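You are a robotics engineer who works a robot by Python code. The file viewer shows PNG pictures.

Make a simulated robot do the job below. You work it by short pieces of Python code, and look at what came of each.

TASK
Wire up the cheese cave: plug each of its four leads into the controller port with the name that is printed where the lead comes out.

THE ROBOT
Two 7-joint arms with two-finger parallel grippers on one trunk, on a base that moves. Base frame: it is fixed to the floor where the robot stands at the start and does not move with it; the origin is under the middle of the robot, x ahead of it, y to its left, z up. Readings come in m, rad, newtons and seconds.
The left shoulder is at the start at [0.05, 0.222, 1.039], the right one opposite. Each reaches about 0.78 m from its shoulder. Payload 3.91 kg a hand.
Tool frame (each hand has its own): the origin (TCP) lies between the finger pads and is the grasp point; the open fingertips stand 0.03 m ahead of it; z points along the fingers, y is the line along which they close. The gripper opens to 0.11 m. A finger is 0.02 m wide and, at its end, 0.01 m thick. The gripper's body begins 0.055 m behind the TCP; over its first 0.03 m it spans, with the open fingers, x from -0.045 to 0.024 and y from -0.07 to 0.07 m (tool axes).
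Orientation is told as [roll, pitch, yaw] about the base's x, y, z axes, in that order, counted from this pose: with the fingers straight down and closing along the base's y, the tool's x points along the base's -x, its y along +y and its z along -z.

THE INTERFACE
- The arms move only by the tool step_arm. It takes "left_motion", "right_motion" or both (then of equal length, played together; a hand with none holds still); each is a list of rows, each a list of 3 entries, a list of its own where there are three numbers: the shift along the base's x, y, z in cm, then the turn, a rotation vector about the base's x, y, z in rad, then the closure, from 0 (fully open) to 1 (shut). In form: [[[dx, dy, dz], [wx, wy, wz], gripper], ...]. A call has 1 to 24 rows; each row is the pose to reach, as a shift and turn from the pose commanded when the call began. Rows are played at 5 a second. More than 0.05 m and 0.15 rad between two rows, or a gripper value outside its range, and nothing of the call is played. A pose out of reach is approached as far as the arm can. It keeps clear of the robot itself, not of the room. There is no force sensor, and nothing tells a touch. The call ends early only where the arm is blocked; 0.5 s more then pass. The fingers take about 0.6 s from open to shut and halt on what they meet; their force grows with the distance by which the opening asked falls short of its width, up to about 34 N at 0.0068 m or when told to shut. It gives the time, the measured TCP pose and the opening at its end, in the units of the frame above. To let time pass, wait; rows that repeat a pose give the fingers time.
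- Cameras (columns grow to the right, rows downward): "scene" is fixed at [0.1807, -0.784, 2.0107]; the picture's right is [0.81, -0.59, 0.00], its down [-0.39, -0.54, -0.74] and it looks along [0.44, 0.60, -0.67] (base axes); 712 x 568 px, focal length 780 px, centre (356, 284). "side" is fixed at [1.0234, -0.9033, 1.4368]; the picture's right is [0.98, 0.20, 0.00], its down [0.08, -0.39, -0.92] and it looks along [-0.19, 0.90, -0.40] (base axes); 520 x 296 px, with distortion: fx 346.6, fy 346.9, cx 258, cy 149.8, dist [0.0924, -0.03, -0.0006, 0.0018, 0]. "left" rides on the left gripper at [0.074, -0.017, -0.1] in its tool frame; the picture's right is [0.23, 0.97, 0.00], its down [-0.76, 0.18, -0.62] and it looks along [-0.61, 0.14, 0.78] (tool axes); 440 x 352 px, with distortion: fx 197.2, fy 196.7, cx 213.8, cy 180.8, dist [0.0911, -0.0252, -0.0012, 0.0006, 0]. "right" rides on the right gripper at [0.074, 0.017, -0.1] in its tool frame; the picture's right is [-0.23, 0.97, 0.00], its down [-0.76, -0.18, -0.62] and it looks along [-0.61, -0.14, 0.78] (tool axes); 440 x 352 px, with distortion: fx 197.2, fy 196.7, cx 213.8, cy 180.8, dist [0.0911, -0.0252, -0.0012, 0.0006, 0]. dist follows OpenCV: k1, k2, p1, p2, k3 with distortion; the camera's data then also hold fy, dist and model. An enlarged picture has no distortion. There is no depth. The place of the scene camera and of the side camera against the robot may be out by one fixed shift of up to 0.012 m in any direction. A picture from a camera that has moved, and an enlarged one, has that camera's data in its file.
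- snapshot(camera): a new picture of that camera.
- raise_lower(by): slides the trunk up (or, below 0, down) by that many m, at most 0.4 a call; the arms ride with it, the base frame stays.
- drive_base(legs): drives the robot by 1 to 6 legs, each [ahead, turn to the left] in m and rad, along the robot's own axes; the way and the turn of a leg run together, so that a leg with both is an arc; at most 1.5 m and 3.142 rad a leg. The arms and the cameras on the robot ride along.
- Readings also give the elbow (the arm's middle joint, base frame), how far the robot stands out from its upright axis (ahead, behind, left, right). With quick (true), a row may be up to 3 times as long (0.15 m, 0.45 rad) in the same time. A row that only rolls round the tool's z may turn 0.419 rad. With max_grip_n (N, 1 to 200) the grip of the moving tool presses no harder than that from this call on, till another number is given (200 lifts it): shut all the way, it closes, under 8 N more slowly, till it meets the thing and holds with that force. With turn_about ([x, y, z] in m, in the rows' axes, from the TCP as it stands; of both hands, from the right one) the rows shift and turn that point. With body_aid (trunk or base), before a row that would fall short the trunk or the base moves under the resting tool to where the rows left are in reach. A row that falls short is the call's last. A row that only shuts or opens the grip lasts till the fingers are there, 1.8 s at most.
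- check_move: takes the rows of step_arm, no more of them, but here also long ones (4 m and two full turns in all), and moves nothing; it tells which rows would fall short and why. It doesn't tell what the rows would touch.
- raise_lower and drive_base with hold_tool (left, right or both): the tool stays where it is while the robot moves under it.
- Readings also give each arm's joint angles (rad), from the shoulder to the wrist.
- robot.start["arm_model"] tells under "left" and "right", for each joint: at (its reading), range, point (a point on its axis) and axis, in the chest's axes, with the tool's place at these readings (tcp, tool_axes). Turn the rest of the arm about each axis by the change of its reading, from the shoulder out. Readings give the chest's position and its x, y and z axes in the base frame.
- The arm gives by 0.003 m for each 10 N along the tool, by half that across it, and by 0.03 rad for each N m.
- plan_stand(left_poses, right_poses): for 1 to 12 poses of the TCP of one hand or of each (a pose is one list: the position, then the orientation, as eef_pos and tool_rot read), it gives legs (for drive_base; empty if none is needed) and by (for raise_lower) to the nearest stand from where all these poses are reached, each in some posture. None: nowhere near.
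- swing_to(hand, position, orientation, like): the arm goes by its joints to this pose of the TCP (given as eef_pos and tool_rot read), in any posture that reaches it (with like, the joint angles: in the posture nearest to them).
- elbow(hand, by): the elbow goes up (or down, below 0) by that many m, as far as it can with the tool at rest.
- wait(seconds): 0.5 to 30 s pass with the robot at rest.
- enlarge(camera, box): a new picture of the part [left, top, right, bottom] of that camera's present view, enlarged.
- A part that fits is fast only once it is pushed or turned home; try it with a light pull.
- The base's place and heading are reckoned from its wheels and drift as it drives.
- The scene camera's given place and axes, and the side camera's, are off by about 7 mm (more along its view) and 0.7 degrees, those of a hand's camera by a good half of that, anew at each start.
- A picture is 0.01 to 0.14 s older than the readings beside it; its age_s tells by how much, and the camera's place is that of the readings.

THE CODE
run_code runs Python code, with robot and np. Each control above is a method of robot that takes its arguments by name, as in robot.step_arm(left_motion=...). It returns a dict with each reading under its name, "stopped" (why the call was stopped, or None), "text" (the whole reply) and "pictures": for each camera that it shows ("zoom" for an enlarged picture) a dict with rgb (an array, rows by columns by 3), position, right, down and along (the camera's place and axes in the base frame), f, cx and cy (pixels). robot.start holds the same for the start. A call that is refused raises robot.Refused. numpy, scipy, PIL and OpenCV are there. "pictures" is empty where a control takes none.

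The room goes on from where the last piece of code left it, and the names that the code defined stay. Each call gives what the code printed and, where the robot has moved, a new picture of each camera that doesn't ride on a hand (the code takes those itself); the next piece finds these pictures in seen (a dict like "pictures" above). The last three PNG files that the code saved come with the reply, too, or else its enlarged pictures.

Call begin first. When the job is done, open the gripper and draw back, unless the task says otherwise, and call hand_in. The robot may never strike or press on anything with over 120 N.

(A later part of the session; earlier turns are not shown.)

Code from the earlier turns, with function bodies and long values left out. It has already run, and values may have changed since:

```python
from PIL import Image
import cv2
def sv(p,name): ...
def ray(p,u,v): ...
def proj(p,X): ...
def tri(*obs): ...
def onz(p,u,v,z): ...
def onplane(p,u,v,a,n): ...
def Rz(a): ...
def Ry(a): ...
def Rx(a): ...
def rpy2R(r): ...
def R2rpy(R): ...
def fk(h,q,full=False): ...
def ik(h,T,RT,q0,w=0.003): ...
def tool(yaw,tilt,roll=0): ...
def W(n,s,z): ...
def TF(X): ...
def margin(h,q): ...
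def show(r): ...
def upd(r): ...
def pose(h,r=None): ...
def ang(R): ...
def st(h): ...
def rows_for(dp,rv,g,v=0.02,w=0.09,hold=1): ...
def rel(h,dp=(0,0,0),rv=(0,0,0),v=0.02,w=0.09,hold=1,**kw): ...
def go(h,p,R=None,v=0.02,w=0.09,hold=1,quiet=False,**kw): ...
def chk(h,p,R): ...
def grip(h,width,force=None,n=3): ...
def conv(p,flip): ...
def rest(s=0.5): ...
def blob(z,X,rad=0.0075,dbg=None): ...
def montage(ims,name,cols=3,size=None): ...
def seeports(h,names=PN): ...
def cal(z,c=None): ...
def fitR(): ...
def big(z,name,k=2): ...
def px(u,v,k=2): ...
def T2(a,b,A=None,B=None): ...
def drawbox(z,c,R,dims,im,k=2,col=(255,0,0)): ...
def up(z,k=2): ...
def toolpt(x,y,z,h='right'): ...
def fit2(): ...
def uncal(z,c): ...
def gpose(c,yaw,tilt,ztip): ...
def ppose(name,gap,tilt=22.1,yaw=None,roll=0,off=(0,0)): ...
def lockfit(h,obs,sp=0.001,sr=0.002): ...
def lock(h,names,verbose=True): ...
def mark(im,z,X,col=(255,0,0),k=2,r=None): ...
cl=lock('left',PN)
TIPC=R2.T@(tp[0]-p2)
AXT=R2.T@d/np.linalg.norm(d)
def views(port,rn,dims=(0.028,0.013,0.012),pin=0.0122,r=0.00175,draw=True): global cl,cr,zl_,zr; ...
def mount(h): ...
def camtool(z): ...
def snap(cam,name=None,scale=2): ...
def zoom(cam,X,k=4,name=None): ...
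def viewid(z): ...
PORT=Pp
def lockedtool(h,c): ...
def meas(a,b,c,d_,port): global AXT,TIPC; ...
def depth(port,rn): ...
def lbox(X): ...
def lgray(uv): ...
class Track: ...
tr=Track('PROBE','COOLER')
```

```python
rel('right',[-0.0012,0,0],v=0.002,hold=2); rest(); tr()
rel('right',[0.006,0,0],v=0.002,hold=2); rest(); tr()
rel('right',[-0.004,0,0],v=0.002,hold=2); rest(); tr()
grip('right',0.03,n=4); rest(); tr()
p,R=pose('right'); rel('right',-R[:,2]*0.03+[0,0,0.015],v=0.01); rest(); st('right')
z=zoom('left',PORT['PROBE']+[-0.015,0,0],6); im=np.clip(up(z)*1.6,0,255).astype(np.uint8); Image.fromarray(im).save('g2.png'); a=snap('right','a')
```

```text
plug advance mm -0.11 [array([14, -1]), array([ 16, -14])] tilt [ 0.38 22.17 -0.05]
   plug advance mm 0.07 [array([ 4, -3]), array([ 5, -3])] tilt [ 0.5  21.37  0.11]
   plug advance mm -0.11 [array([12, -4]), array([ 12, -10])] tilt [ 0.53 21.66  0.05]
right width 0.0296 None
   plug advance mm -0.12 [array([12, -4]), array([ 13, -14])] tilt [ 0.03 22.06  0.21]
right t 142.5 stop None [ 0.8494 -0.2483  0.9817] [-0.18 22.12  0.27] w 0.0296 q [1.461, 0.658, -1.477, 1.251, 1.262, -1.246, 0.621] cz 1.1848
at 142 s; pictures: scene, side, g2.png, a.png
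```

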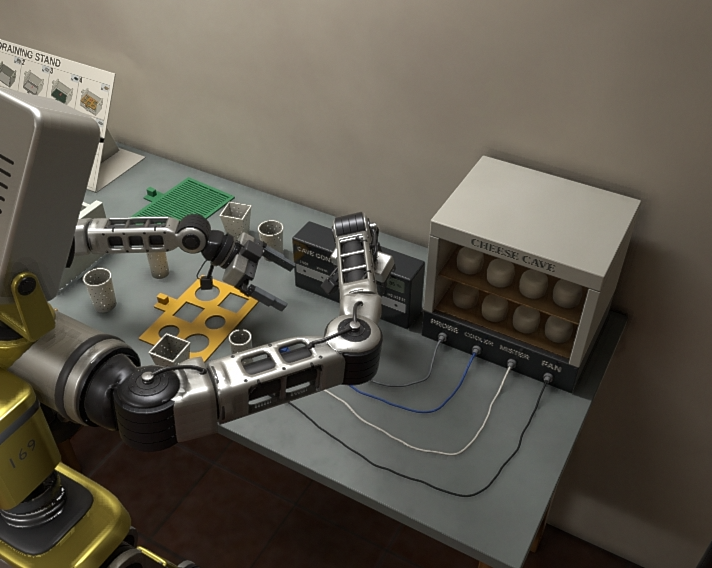

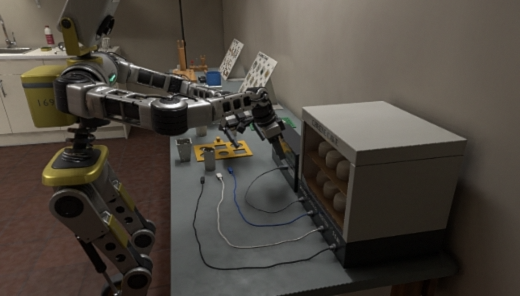

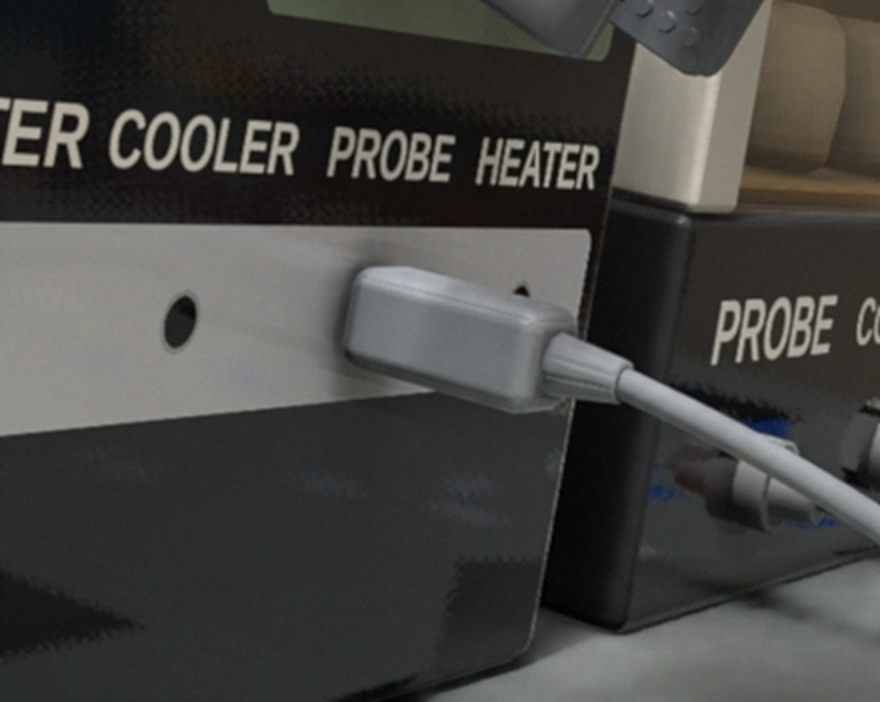

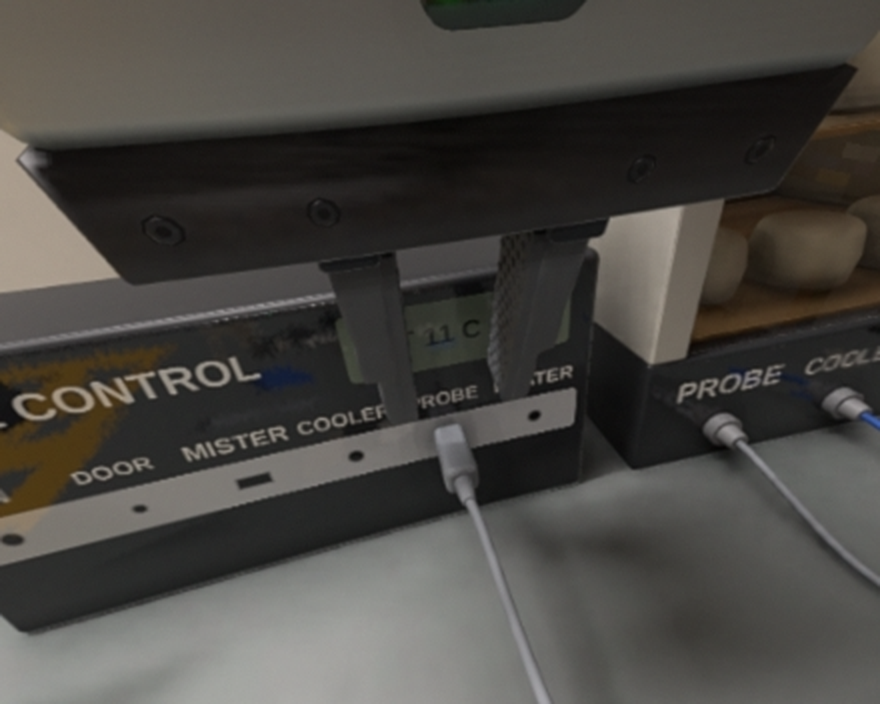

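```python
LBACK=([0.74,0.10,1.05],tool(-62,50))
go('left',*LBACK)
go('right',[0.76,-0.18,1.0],tool(30,18))
B=np.array([0.705,-0.122,0.860])
go('right',[0.72,-0.14,0.985],tool(55,15)); rest()
g1=cal(zoom('right',B,3)); big(g1,'g1')
go('right',[0.708,-0.14,0.94],tool(96,22)); rest()
g2=cal(zoom('right',B,3)); big(g2,'g2'); a=snap('right','a')
```

```text
left t 144.9 stop None [0.7396 0.0991 1.0487] [-62.32  50.36  -0.22] w 0.1101 q [1.281, 0.895, -1.241, 1.829, 1.616, -0.853, -0.25] cz 1.184
right t 146.6 stop None [ 0.7575 -0.1793  1.0008] [30.16 17.88 -0.11] w 0.0296 q [1.478, 0.763, -1.463, 1.646, 1.4, -1.328, 0.356] cz 1.1877
right t 148.0 stop None [ 0.7207 -0.1397  0.986 ] [55.09 15.24 -0.11] w 0.0296 q [1.442, 0.724, -1.459, 1.71, 1.475, -1.344, 0.012] cz 1.1877
right t 150.7 stop None [ 0.7079 -0.1402  0.9386] [96.48 22.12 -0.16] w 0.0296 q [1.309, 0.733, -1.431, 1.574, 1.676, -1.286, -0.908] cz 1.1862
at 151 s; pictures: scene, side, g1.png, g2.png, a.png
```

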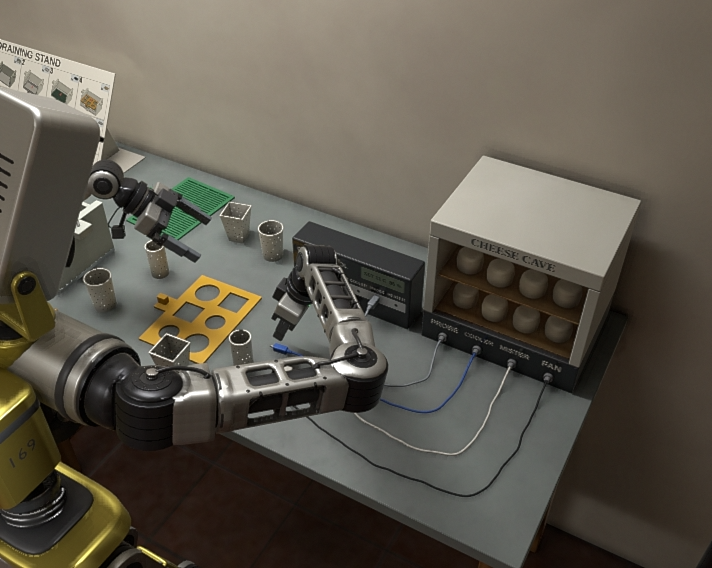

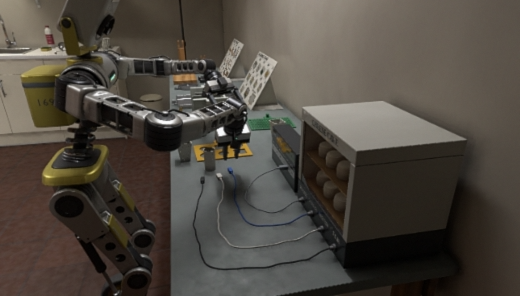

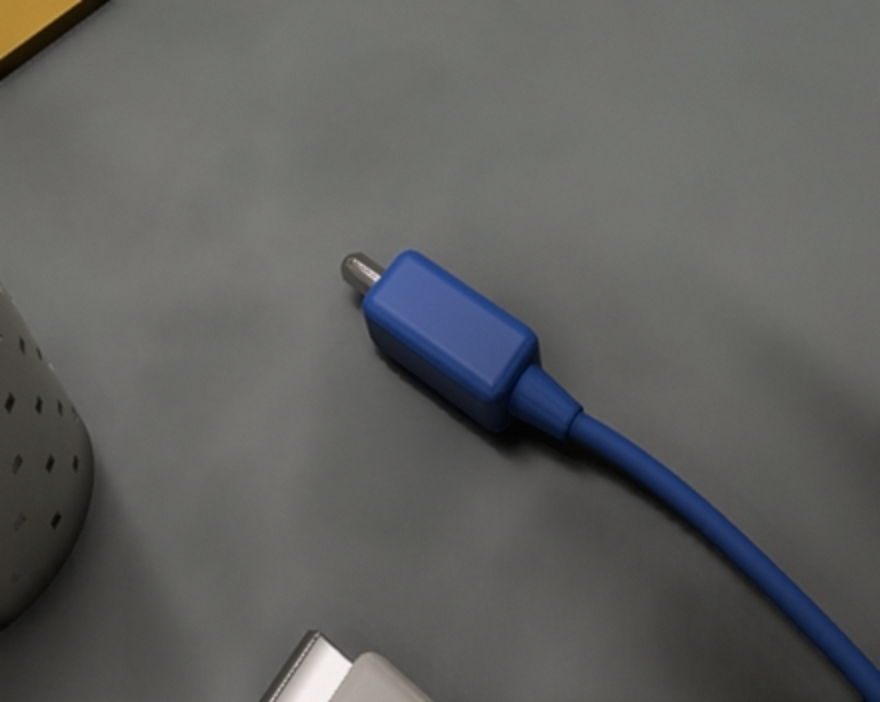

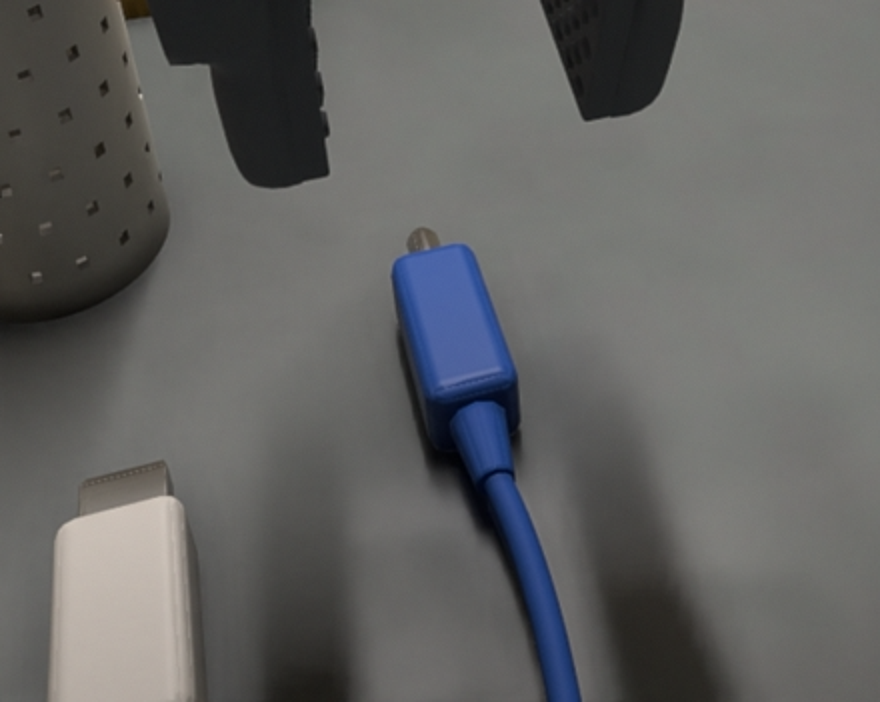

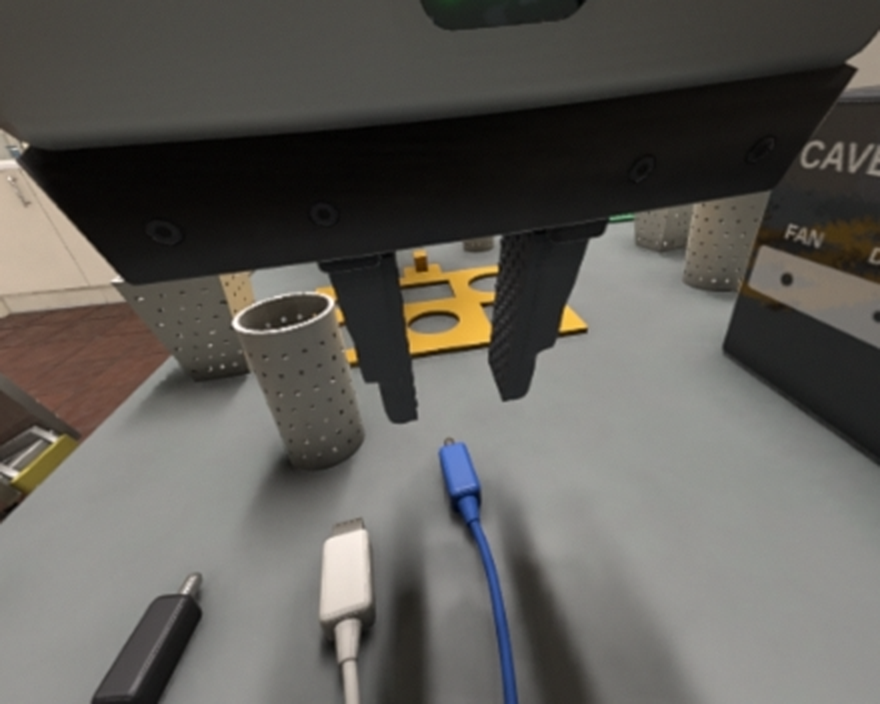

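```python
def plugpose(t1,t2,r1,r2):
    tip=T2(t1,t2); rl=T2(r1,r2); d=tip[0]-rl[0]; yaw=np.degrees(np.arctan2(d[1],d[0])); print(tip,rl,'len',np.linalg.norm(d),'yaw',yaw)
    ax=np.array([np.cos(np.radians(yaw)),np.sin(np.radians(yaw)),0]); c=rl[0]+ax*0.0250; c[2]=(tip[0][2]+rl[0][2])/2
    return c,yaw,ax,np.linalg.norm(d)-0.025
cB,yB,ax,LB=plugpose((357,268),(423,244),(573,423),(496,483)); print(cB,LB)
def over(c,yaw,dims,name='g1'):
    z=cal(zoom('right',c,4)); im=np.clip(up(z)*1.3,0,255).astype(np.uint8); drawbox(z,c,Rz(np.radians(yaw)),dims,im); Image.fromarray(im).save(name+'.png')
    p,R=z['tool']; print('plug centre from fingertip centre (along,left,up) mm',(Rz(np.radians(yaw)).T@(c-(p+R@[0,0,0.029]))*1000).round(1)); return z
p,R=gpose(cB,yB,22,0.872); go('right',p,R,v=0.012); rest(); go('right',p,R); rest()
z=over(cB,yB,[0.028,0.013,0.012]); zs=zoom('side',cB+[0,0,0.03],5,'z')
```

```text
(array([ 0.7033, -0.1   ,  0.8596]), [0.0009, 0.0009]) (array([ 0.7087, -0.1456,  0.8589]), [0.0009, 0.0009]) len 0.04592331584683057 yaw 96.79970563579165
[ 0.7057 -0.1208  0.8593] 0.02092331584683057
right t 153.2 stop None [ 0.7079 -0.1317  0.8984] [96.79 21.77  0.05] w 0.0296 q [1.251, 0.688, -1.473, 1.518, 1.637, -1.213, -0.937] cz 1.1887
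right t 154.3 stop None [ 0.7083 -0.1306  0.9001] [96.79 21.77  0.05] w 0.0296 q [1.253, 0.688, -1.473, 1.524, 1.635, -1.215, -0.932] cz 1.1887
plug centre from fingertip centre (along,left,up) mm [ -1.6   1.1 -13.1]
at 155 s; pictures: scene, side, g1.png, z.png
```

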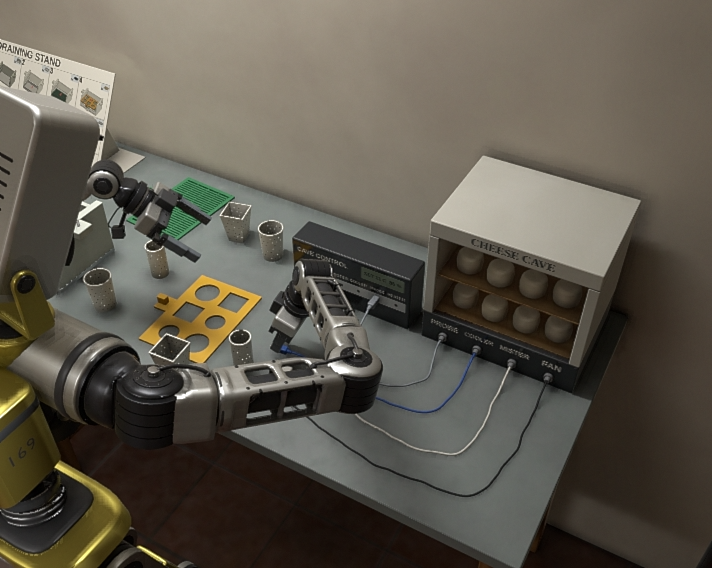

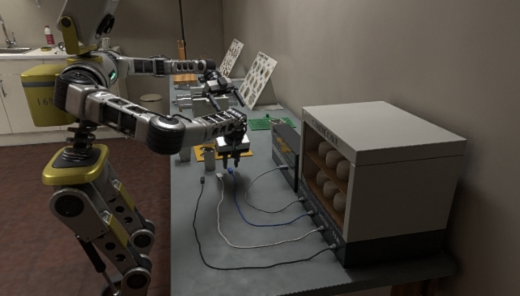

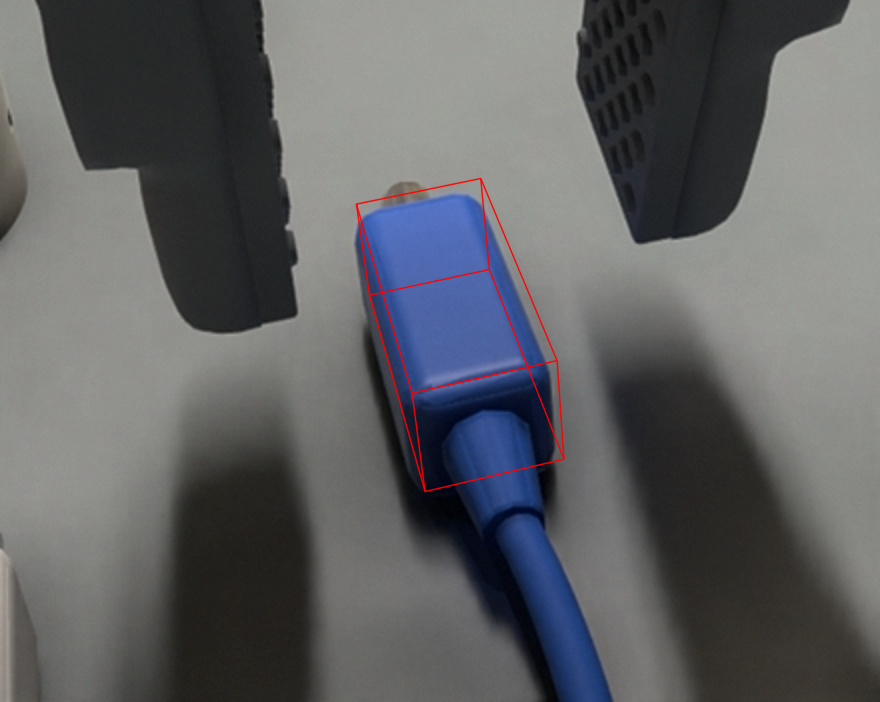

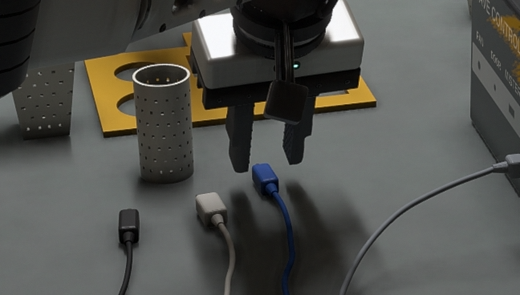

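```python
Rq=Rz(np.radians(yB))
rel('right',Rq@[-0.002,0.0015,-0.008],v=0.004,hold=2); rel('right',[0,0,-0.0055],v=0.002,hold=2); rest(); st('right'); print(toolpt(0,0,0.029))
z=over(cB,yB,[0.028,0.013,0.012])
```

```text
right t 157.5 stop None [ 0.7057 -0.1323  0.8855] [96.73 21.77  0.05] w 0.0296 q [1.225, 0.689, -1.478, 1.515, 1.621, -1.19, -0.944] cz 1.1887
[ 0.7044 -0.1216  0.8586]
plug centre from fingertip centre (along,left,up) mm [ 0.7 -0.8 -0.5]
at 158 s; pictures: scene, side, g1.png
```

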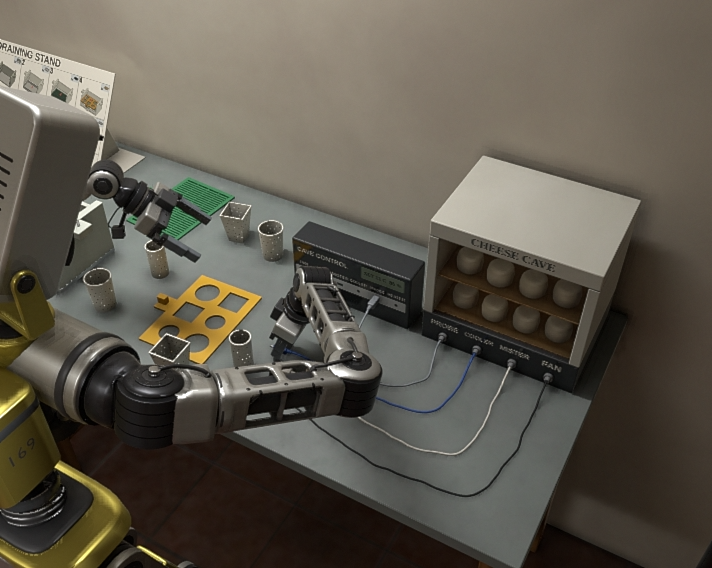

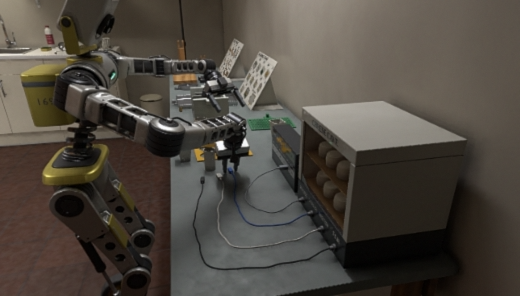

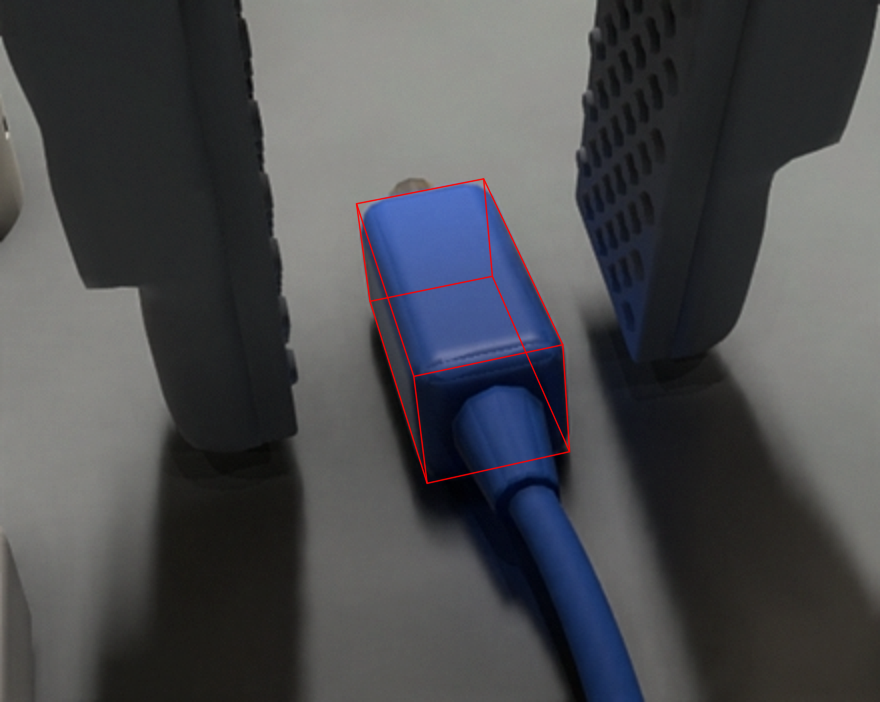

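```python
grip('right',0.02); grip('right',0.0,force=200,n=4); rest(); st('right')
Rl=tool(0,22); TIPC=np.array([0,0,0.029])+Rl.T@[LB+0.0005,0,0.0005]; AXT=Rl.T@[1,0,0]; TIP=TIPC+AXT*0.0027
rel('right',[0,0,0.015],v=0.005); rel('right',[0.005,-0.005,0.04],v=0.012)
go('right',[0.765,-0.17,0.945],tool(48,22),v=0.012,w=0.06)
p,R=ppose('COOLER',0.02,yaw=-0.2); go('right',p,R,v=0.012,w=0.06); rest(); a=snap('right','a')
go('left',[0.785,-0.035,0.96],tool(-62,55),v=0.015); rest()
PN=['FAN','DOOR','MISTER']
e=views('COOLER',['FAN','DOOR','MISTER','HEATER'],pin=0.007,r=0.00275)
```

```text
right width 0.0196 None
right width 0.0129 None
right t 160.2 stop None [ 0.7056 -0.1322  0.8849] [96.73 21.77  0.05] w 0.0129 q [1.225, 0.689, -1.478, 1.515, 1.621, -1.19, -0.944] cz 1.1887
right t 165.9 stop None [ 0.766  -0.1673  0.9443] [48.56 22.17  0.21] w 0.0129 q [1.353, 0.756, -1.471, 1.569, 1.435, -1.134, -0.047] cz 1.1859
right t 169.6 stop None [ 0.8273 -0.201   0.938 ] [-0.89 21.83 -0.21] w 0.0129 q [1.372, 0.602, -1.492, 1.342, 1.145, -1.229, 0.805] cz 1.1883
left t 173.1 stop None [ 0.7857 -0.0331  0.9599] [-61.98  54.6   -0.07] w 0.1101 q [1.155, 0.454, -1.349, 1.47, 1.342, -0.618, -0.175] cz 1.1853
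lock right ['FAN', 'DOOR', 'MISTER', 'HEATER'] [-0.09 -0.09 -0.93  0.25 -0.46 -0.86] res mm 0.01
lock left ['FAN', 'DOOR', 'MISTER'] [-0.71  0.4  -0.31 -0.53  0.07  0.46] res mm 0.03
pred tip-port mm [-23.62   0.4    1.01] yaw -0.82 pitch -0.17
at 174 s; pictures: scene, side, a.png, g1.png, g2.png
```

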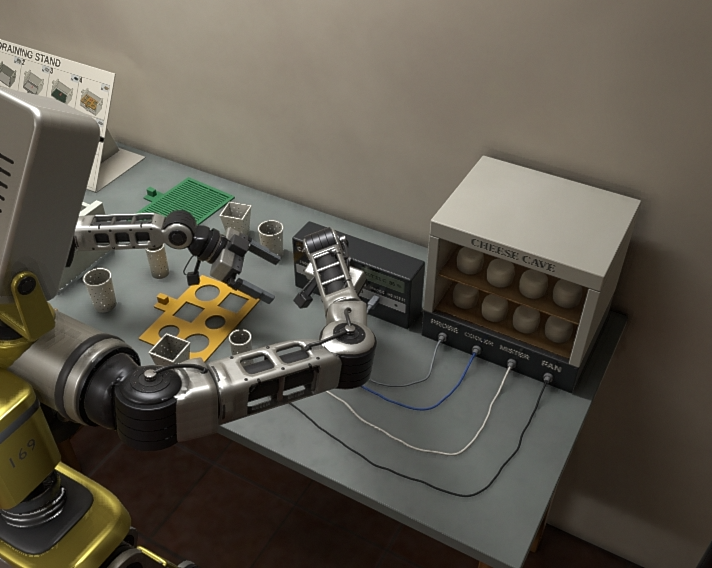

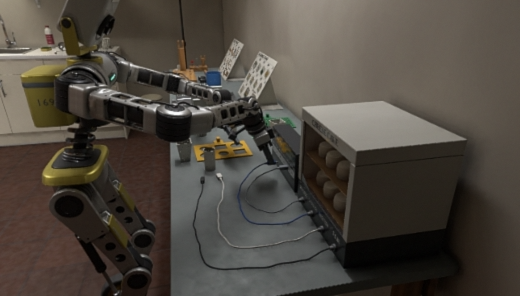

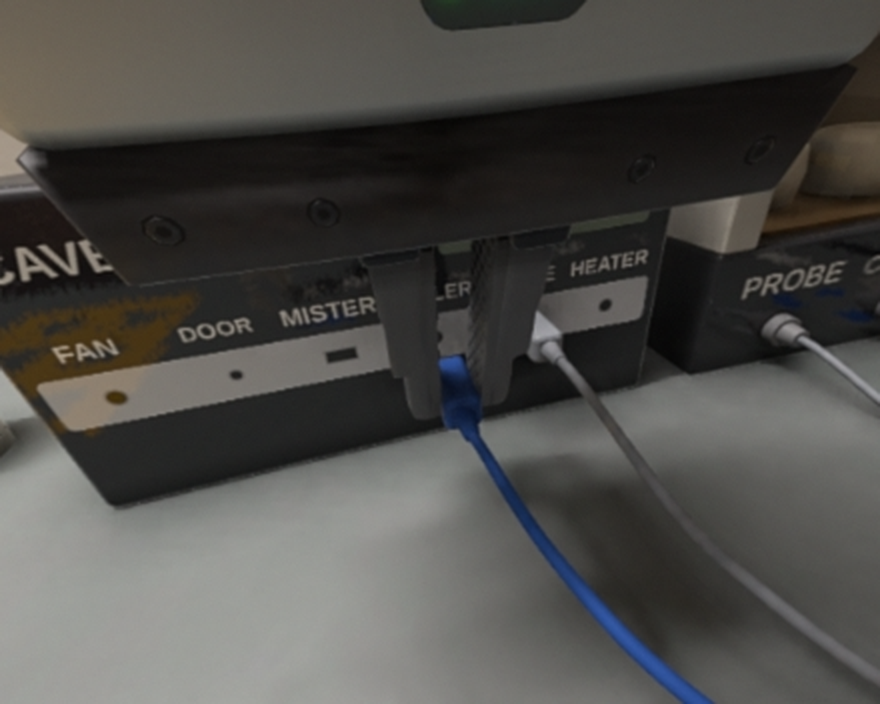

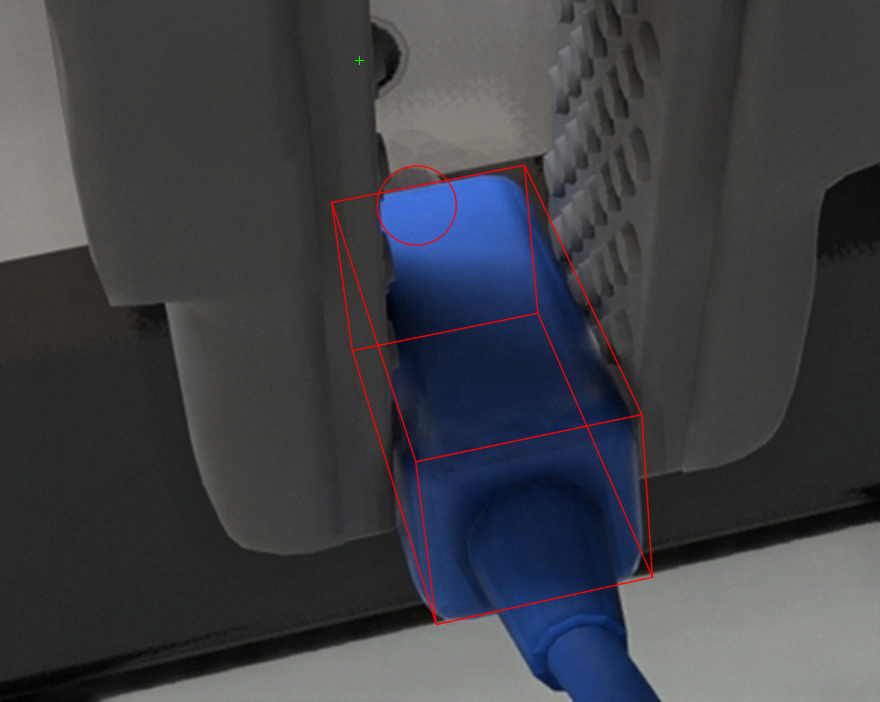

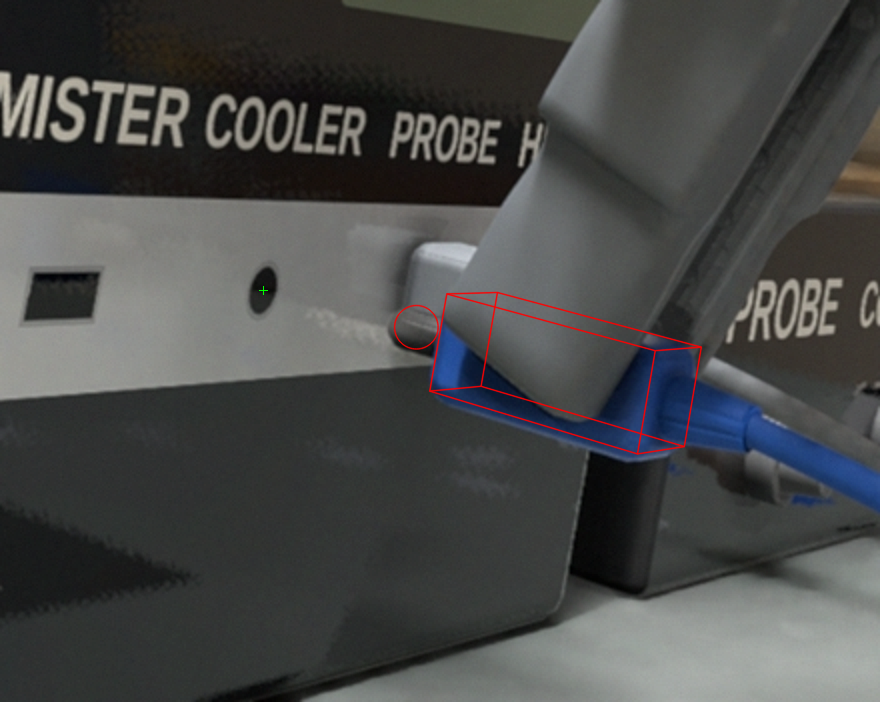

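```python
meas((413,207),(409,329),(580,657),(751,429),'COOLER')
RN=['FAN','DOOR','MISTER','HEATER']
e=depth('COOLER',RN)
rel('right',[-0.0065-e[0],-e[1],-e[2]],[0,0,np.radians(0.3)],v=0.005,hold=2); rest()
e=views('COOLER',RN,pin=0.007,r=0.00275)
```

```text
tip-port mm [-22.81   0.56   0.44] miss [0.0001, 0.0001] [0.0, 0.0] len 0.0463 yaw -1.0 pitch 0.08 TIPC [-0.0206  0.0002  0.0374] AXT [-0.9288 -0.0031  0.3706]
   tip-port mm [-22.81   0.56   0.44] pitch 0.08 yaw -1.0
lock right ['FAN', 'DOOR', 'MISTER', 'HEATER'] [ 0.18 -0.17 -0.52  0.5  -0.11 -0.87] res mm 0.03
lock left ['FAN', 'DOOR', 'MISTER'] [-0.73  0.46 -0.29 -0.57 -0.06  0.36] res mm 0.03
pred tip-port mm [-6.75  0.49  0.11] yaw -0.5 pitch 0.18
at 175 s; pictures: scene, side, g1.png, g2.png
```

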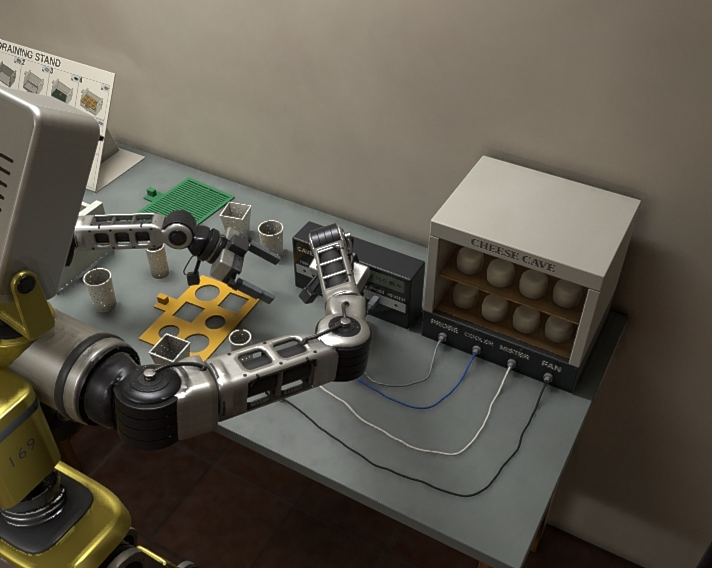

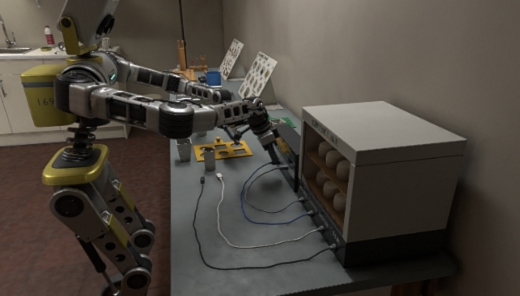

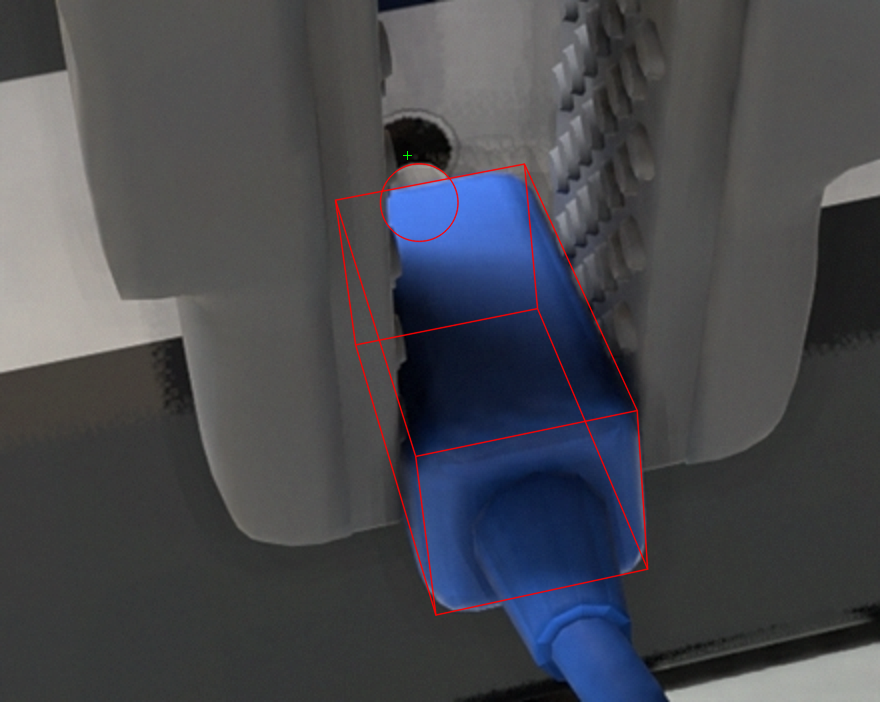

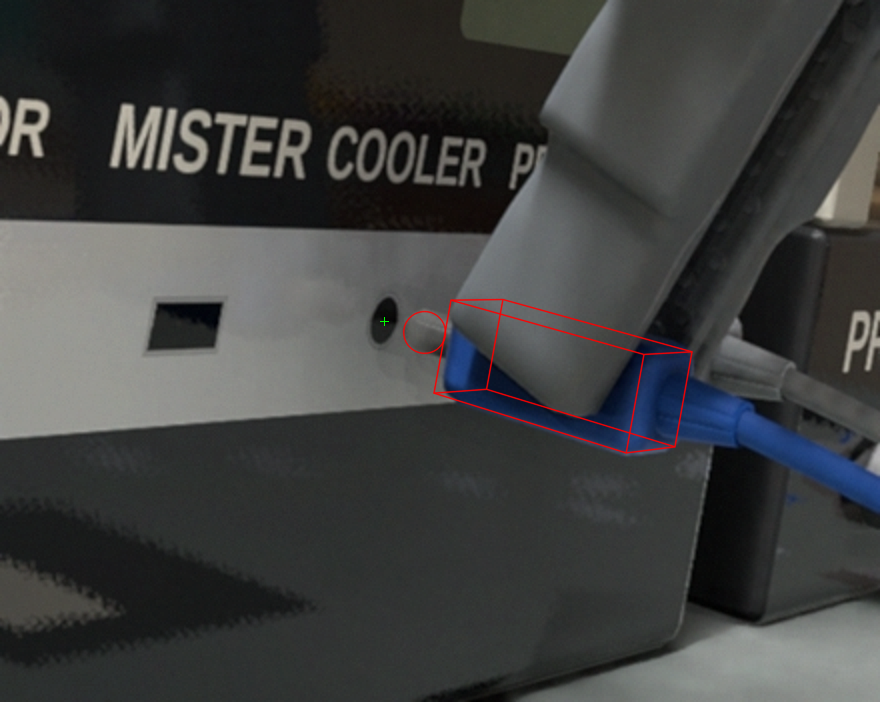

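```python
rel('right',[0.003,-0.0004,0],v=0.001,hold=2); rest(); depth('COOLER',RN)
rel('right',[0.005,0,0],v=0.001,hold=2); rest(); st('right')
e=views('COOLER',RN,pin=0.007,r=0.00275)
```

```text
tip-port mm [-3.73 -0.3  -0.14] pitch 0.14 yaw -0.5
right t 179.1 stop None [ 0.8511 -0.2017  0.9386] [-0.16 21.6  -0.11] w 0.0129 q [1.386, 0.536, -1.497, 1.196, 1.185, -1.197, 0.712] cz 1.1875
lock right ['FAN', 'DOOR', 'MISTER', 'HEATER'] [ 0.85  0.56  0.    0.02  0.42 -0.82] res mm 0.03
lock left ['FAN', 'DOOR', 'MISTER'] [-0.37 -0.99 -0.37  1.19 -0.37  0.86] res mm 0.04
pred tip-port mm [-0.17 -0.16 -0.17] yaw -0.38 pitch -0.11
at 179 s; pictures: scene, side, g1.png, g2.png
```

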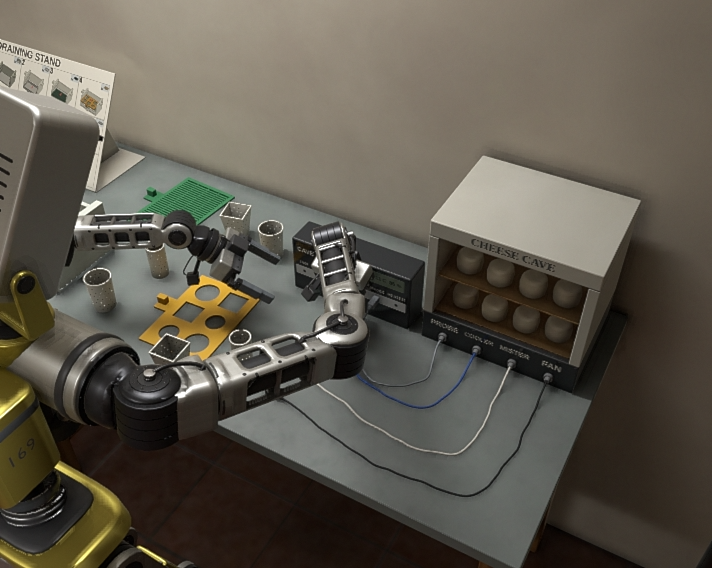

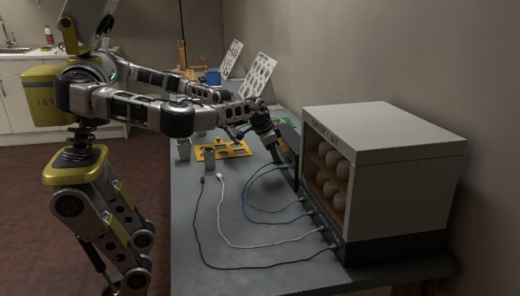

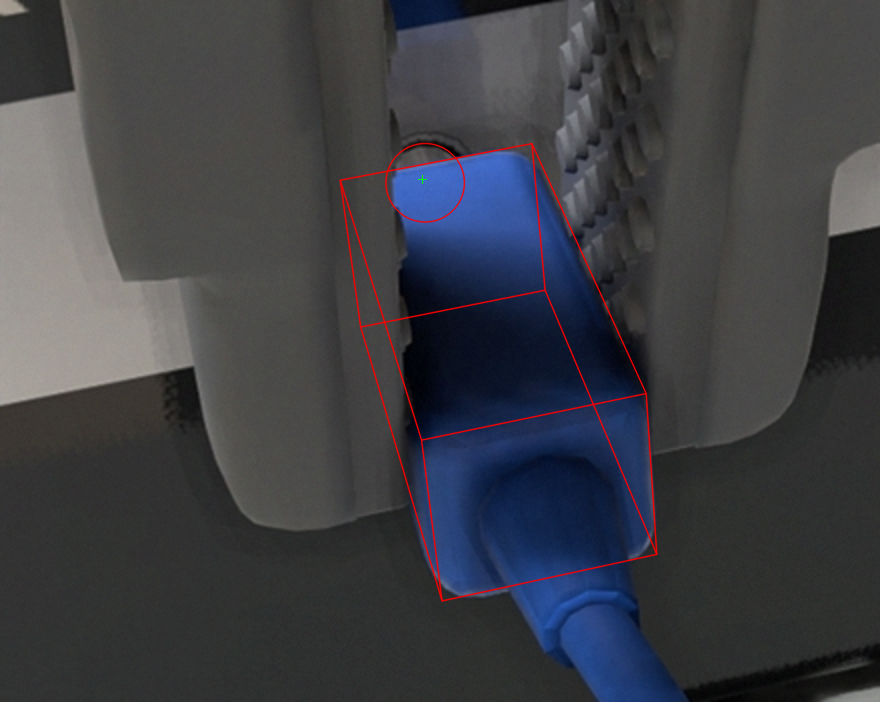

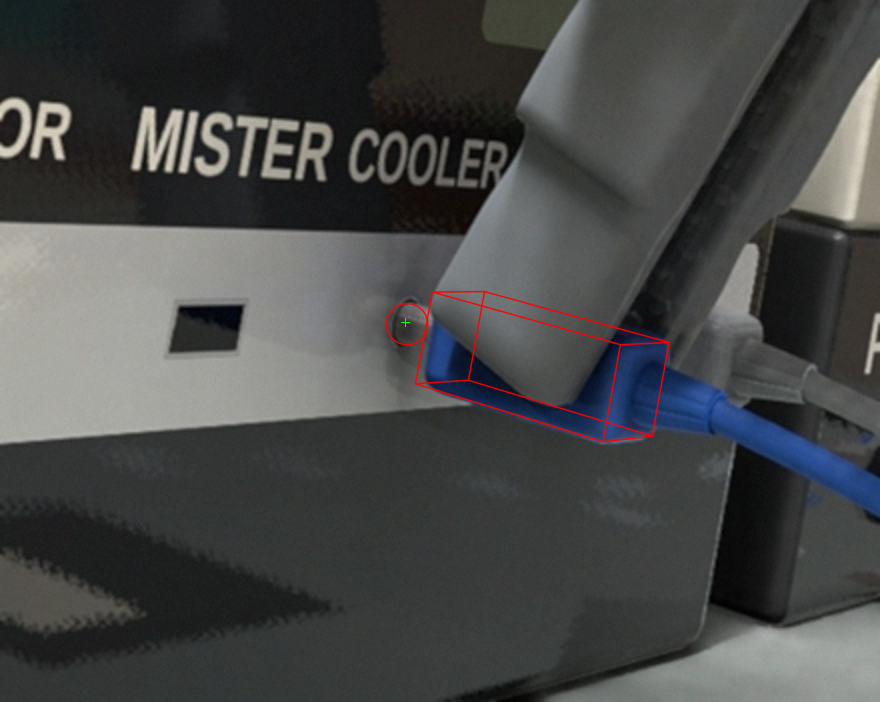

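```python
def push(port,steps,d=0.002,lim=1.15):
    t0=22.0 if 'T0' not in globals() else T0
    for i in range(steps):
        rel('right',[d,0,0],v=0.001,hold=2); rest(); e=depth(port,RN); t=ang(pose('right')[1])[1]; print('      tilt',t.round(2),pose('right')[0])
        if t<t0-lim: print('limit'); break
T0=21.95
push('COOLER',5)
e=views('COOLER',RN,pin=0.007,r=0.00275,draw=False)
```

```text
tip-port mm [ 0.98 -0.14 -0.14] pitch -0.18 yaw -0.35
      tilt 21.54 [ 0.8514 -0.202   0.9382]
   tip-port mm [ 2.05 -0.16 -0.16] pitch -0.3 yaw -0.43
      tilt 21.43 [ 0.8523 -0.2019  0.9386]
   tip-port mm [ 2.9  -0.11 -0.15] pitch -0.56 yaw -0.39
      tilt 21.14 [ 0.8546 -0.2022  0.9391]
   tip-port mm [ 5.53 -0.14 -0.18] pitch -0.44 yaw -0.41
      tilt 21.31 [ 0.858  -0.2028  0.94  ]
   tip-port mm [ 7.07 -0.13 -0.21] pitch -0.44 yaw -0.37
      tilt 21.26 [ 0.8589 -0.2024  0.9396]
lock right ['FAN', 'DOOR', 'MISTER', 'HEATER'] [ 0.64 -0.5  -0.48  0.22  0.15 -0.32] res mm 0.03
lock left ['FAN', 'DOOR', 'MISTER'] [-0.28 -0.95 -0.32  1.16 -0.65  0.56] res mm 0.03
pred tip-port mm [ 7.07 -0.13 -0.21] yaw -0.37 pitch -0.44
at 186 s; pictures: scene, side, g1.png, g2.png
```

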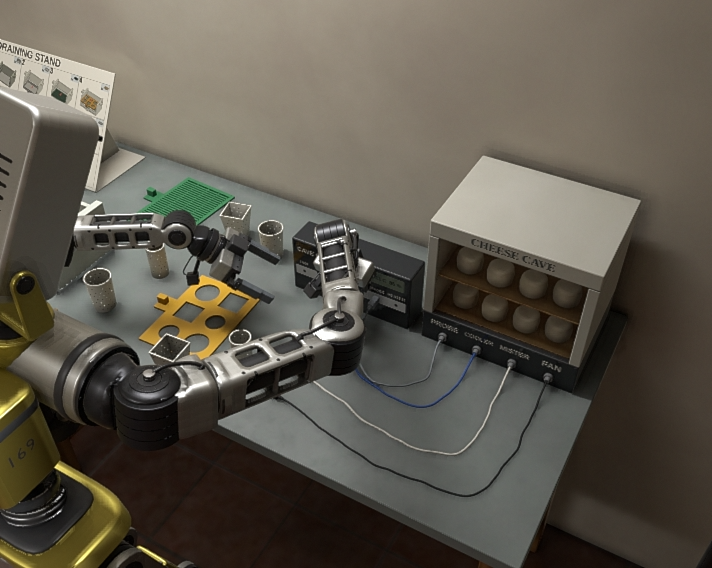

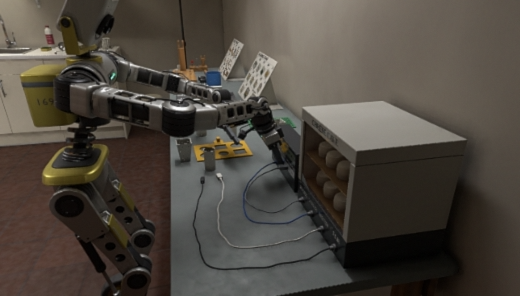

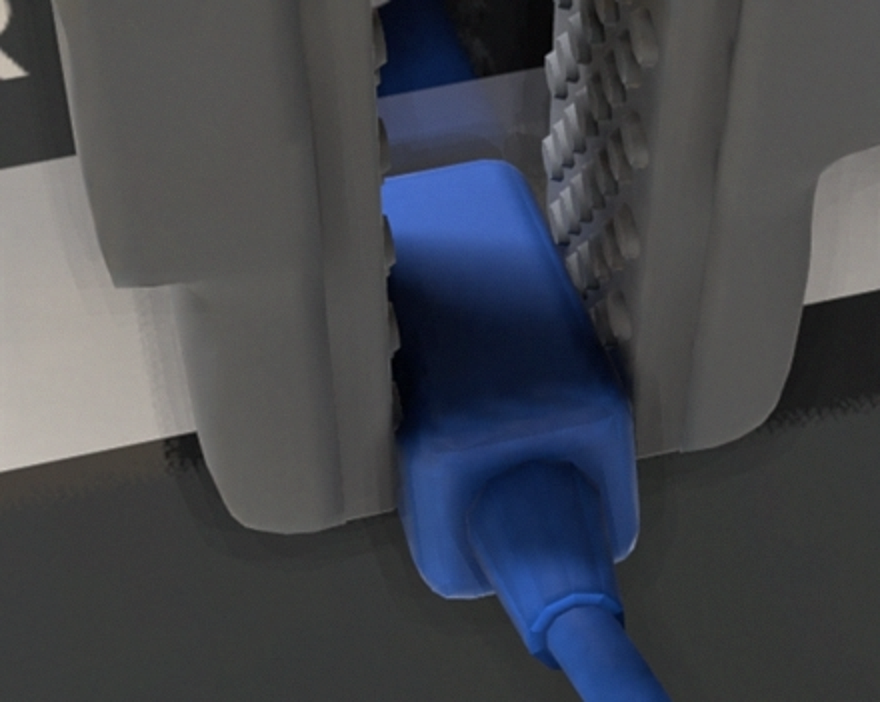

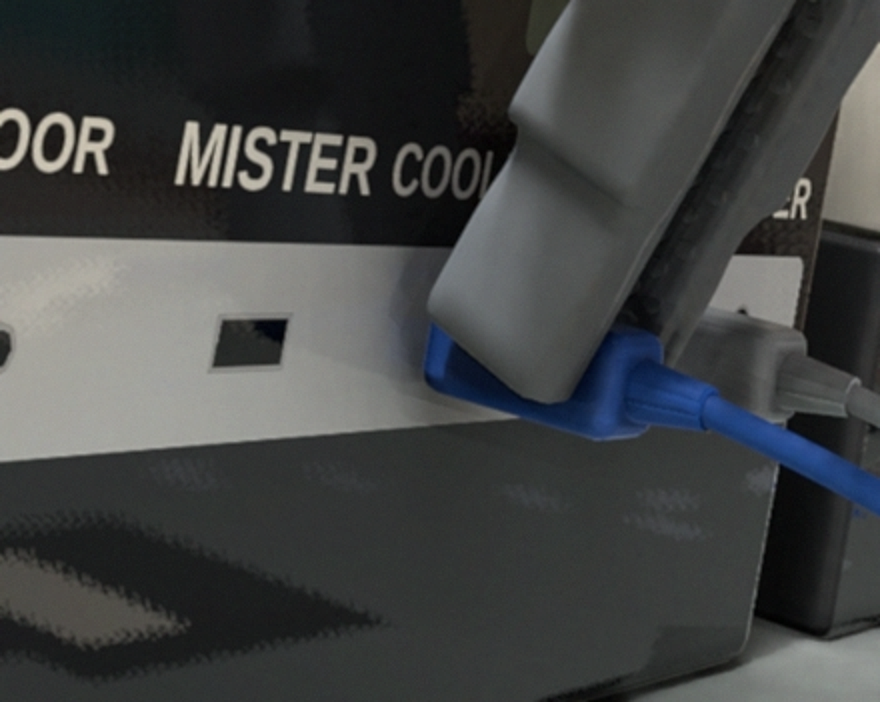

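```python
tr=Track('COOLER','MISTER')
for d in (0.0013,0.0013,-0.006,-0.002,0.007,-0.005):
    rel('right',[d,0,0],v=0.002,hold=2); rest(); print(d,end=''); tr()
depth('COOLER',RN)
Image.fromarray(np.zeros((8,8,3),np.uint8)).save('none.png')
```

```text
0.0013   plug advance mm 0.04 [array([-3,  0]), array([-3,  2])] tilt [-0.27 21.08 -0.11]
0.0013   plug advance mm 0.14 [array([-7,  1]), array([-6,  5])] tilt [-0.04 20.97 -0.11]
-0.006   plug advance mm -0.29 [array([13,  1]), array([11, -7])] tilt [-0.08 21.89 -0.05]
-0.002   plug advance mm -0.3 [array([15,  1]), array([ 14, -11])] tilt [-0.29 22.    0.  ]
0.007   plug advance mm 0.17 [array([-8,  2]), array([-6,  4])] tilt [-0.22 20.97 -0.11]
-0.005   plug advance mm -0.12 [array([8, 0]), array([ 8, -6])] tilt [-0.14 21.72 -0.05]
   tip-port mm [ 7.1  -0.15 -0.19] pitch -0.1 yaw -0.39
at 195 s; pictures: scene, side, none.png
```

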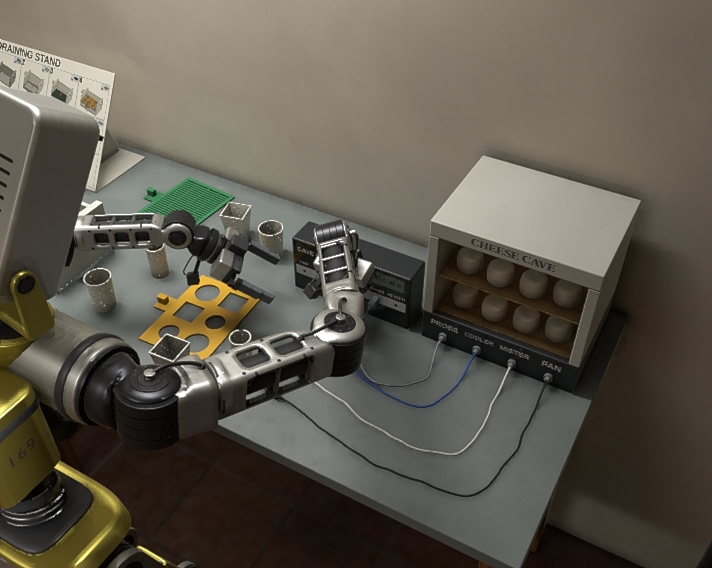

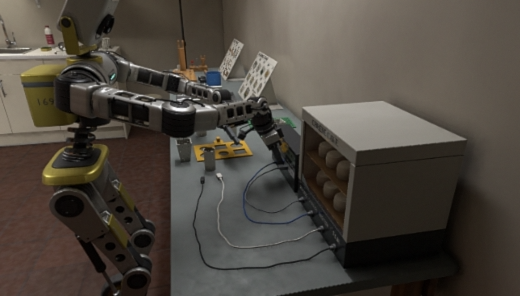

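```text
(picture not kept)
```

```python
grip('right',0.028,n=4); rest(); tr()
p,R=pose('right'); rel('right',-R[:,2]*0.03+[0,0,0.02],v=0.01); rest(); st('right')
z=zoom('left',PORT['COOLER']+[-0.015,0,0],6); im=np.clip(up(z)*1.6,0,255).astype(np.uint8); Image.fromarray(im).save('a.png')
go('left',*LBACK)
go('right',[0.76,-0.18,1.0],tool(30,18)); grip('right',0.036)
Wc=np.array([0.662,-0.160,0.860])
go('right',[0.68,-0.18,0.985],tool(55,15)); rest()
g1=cal(zoom('right',Wc,3)); big(g1,'g1')
go('right',[0.665,-0.18,0.94],tool(98,22)); rest()
g2=cal(zoom('right',Wc,3)); big(g2,'g2')
```

```text
right width 0.0278 None
   plug advance mm -2.68 [array([43, 16]), array([ 10, -10])] tilt [-0.13 22.12  0.11]
right t 198.8 stop None [ 0.849  -0.2017  0.9866] [-0.13 22.12  0.11] w 0.0278 q [1.456, 0.565, -1.471, 1.257, 1.218, -1.279, 0.721] cz 1.1906
left t 201.1 stop None [0.74   0.099  1.0503] [-61.91  49.96   0.22] w 0.1101 q [1.243, 0.888, -1.206, 1.831, 1.58, -0.869, -0.239] cz 1.1906
right t 202.7 stop None [ 0.7579 -0.1792  1.0001] [30.1  17.88 -0.27] w 0.0278 q [1.443, 0.761, -1.424, 1.646, 1.37, -1.342, 0.354] cz 1.1906
right width 0.0357 None
right t 205.1 stop None [ 0.6783 -0.1789  0.9844] [55.12 15.01  0.  ] w 0.0357 q [1.412, 0.916, -1.445, 1.913, 1.475, -1.34, 0.023] cz 1.1884
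right t 207.8 stop None [ 0.6667 -0.1813  0.9387] [97.79 22.17 -0.16] w 0.0357 q [1.279, 0.925, -1.435, 1.766, 1.689, -1.265, -0.935] cz 1.1895
at 208 s; pictures: scene, side, a.png, g1.png, g2.png
```

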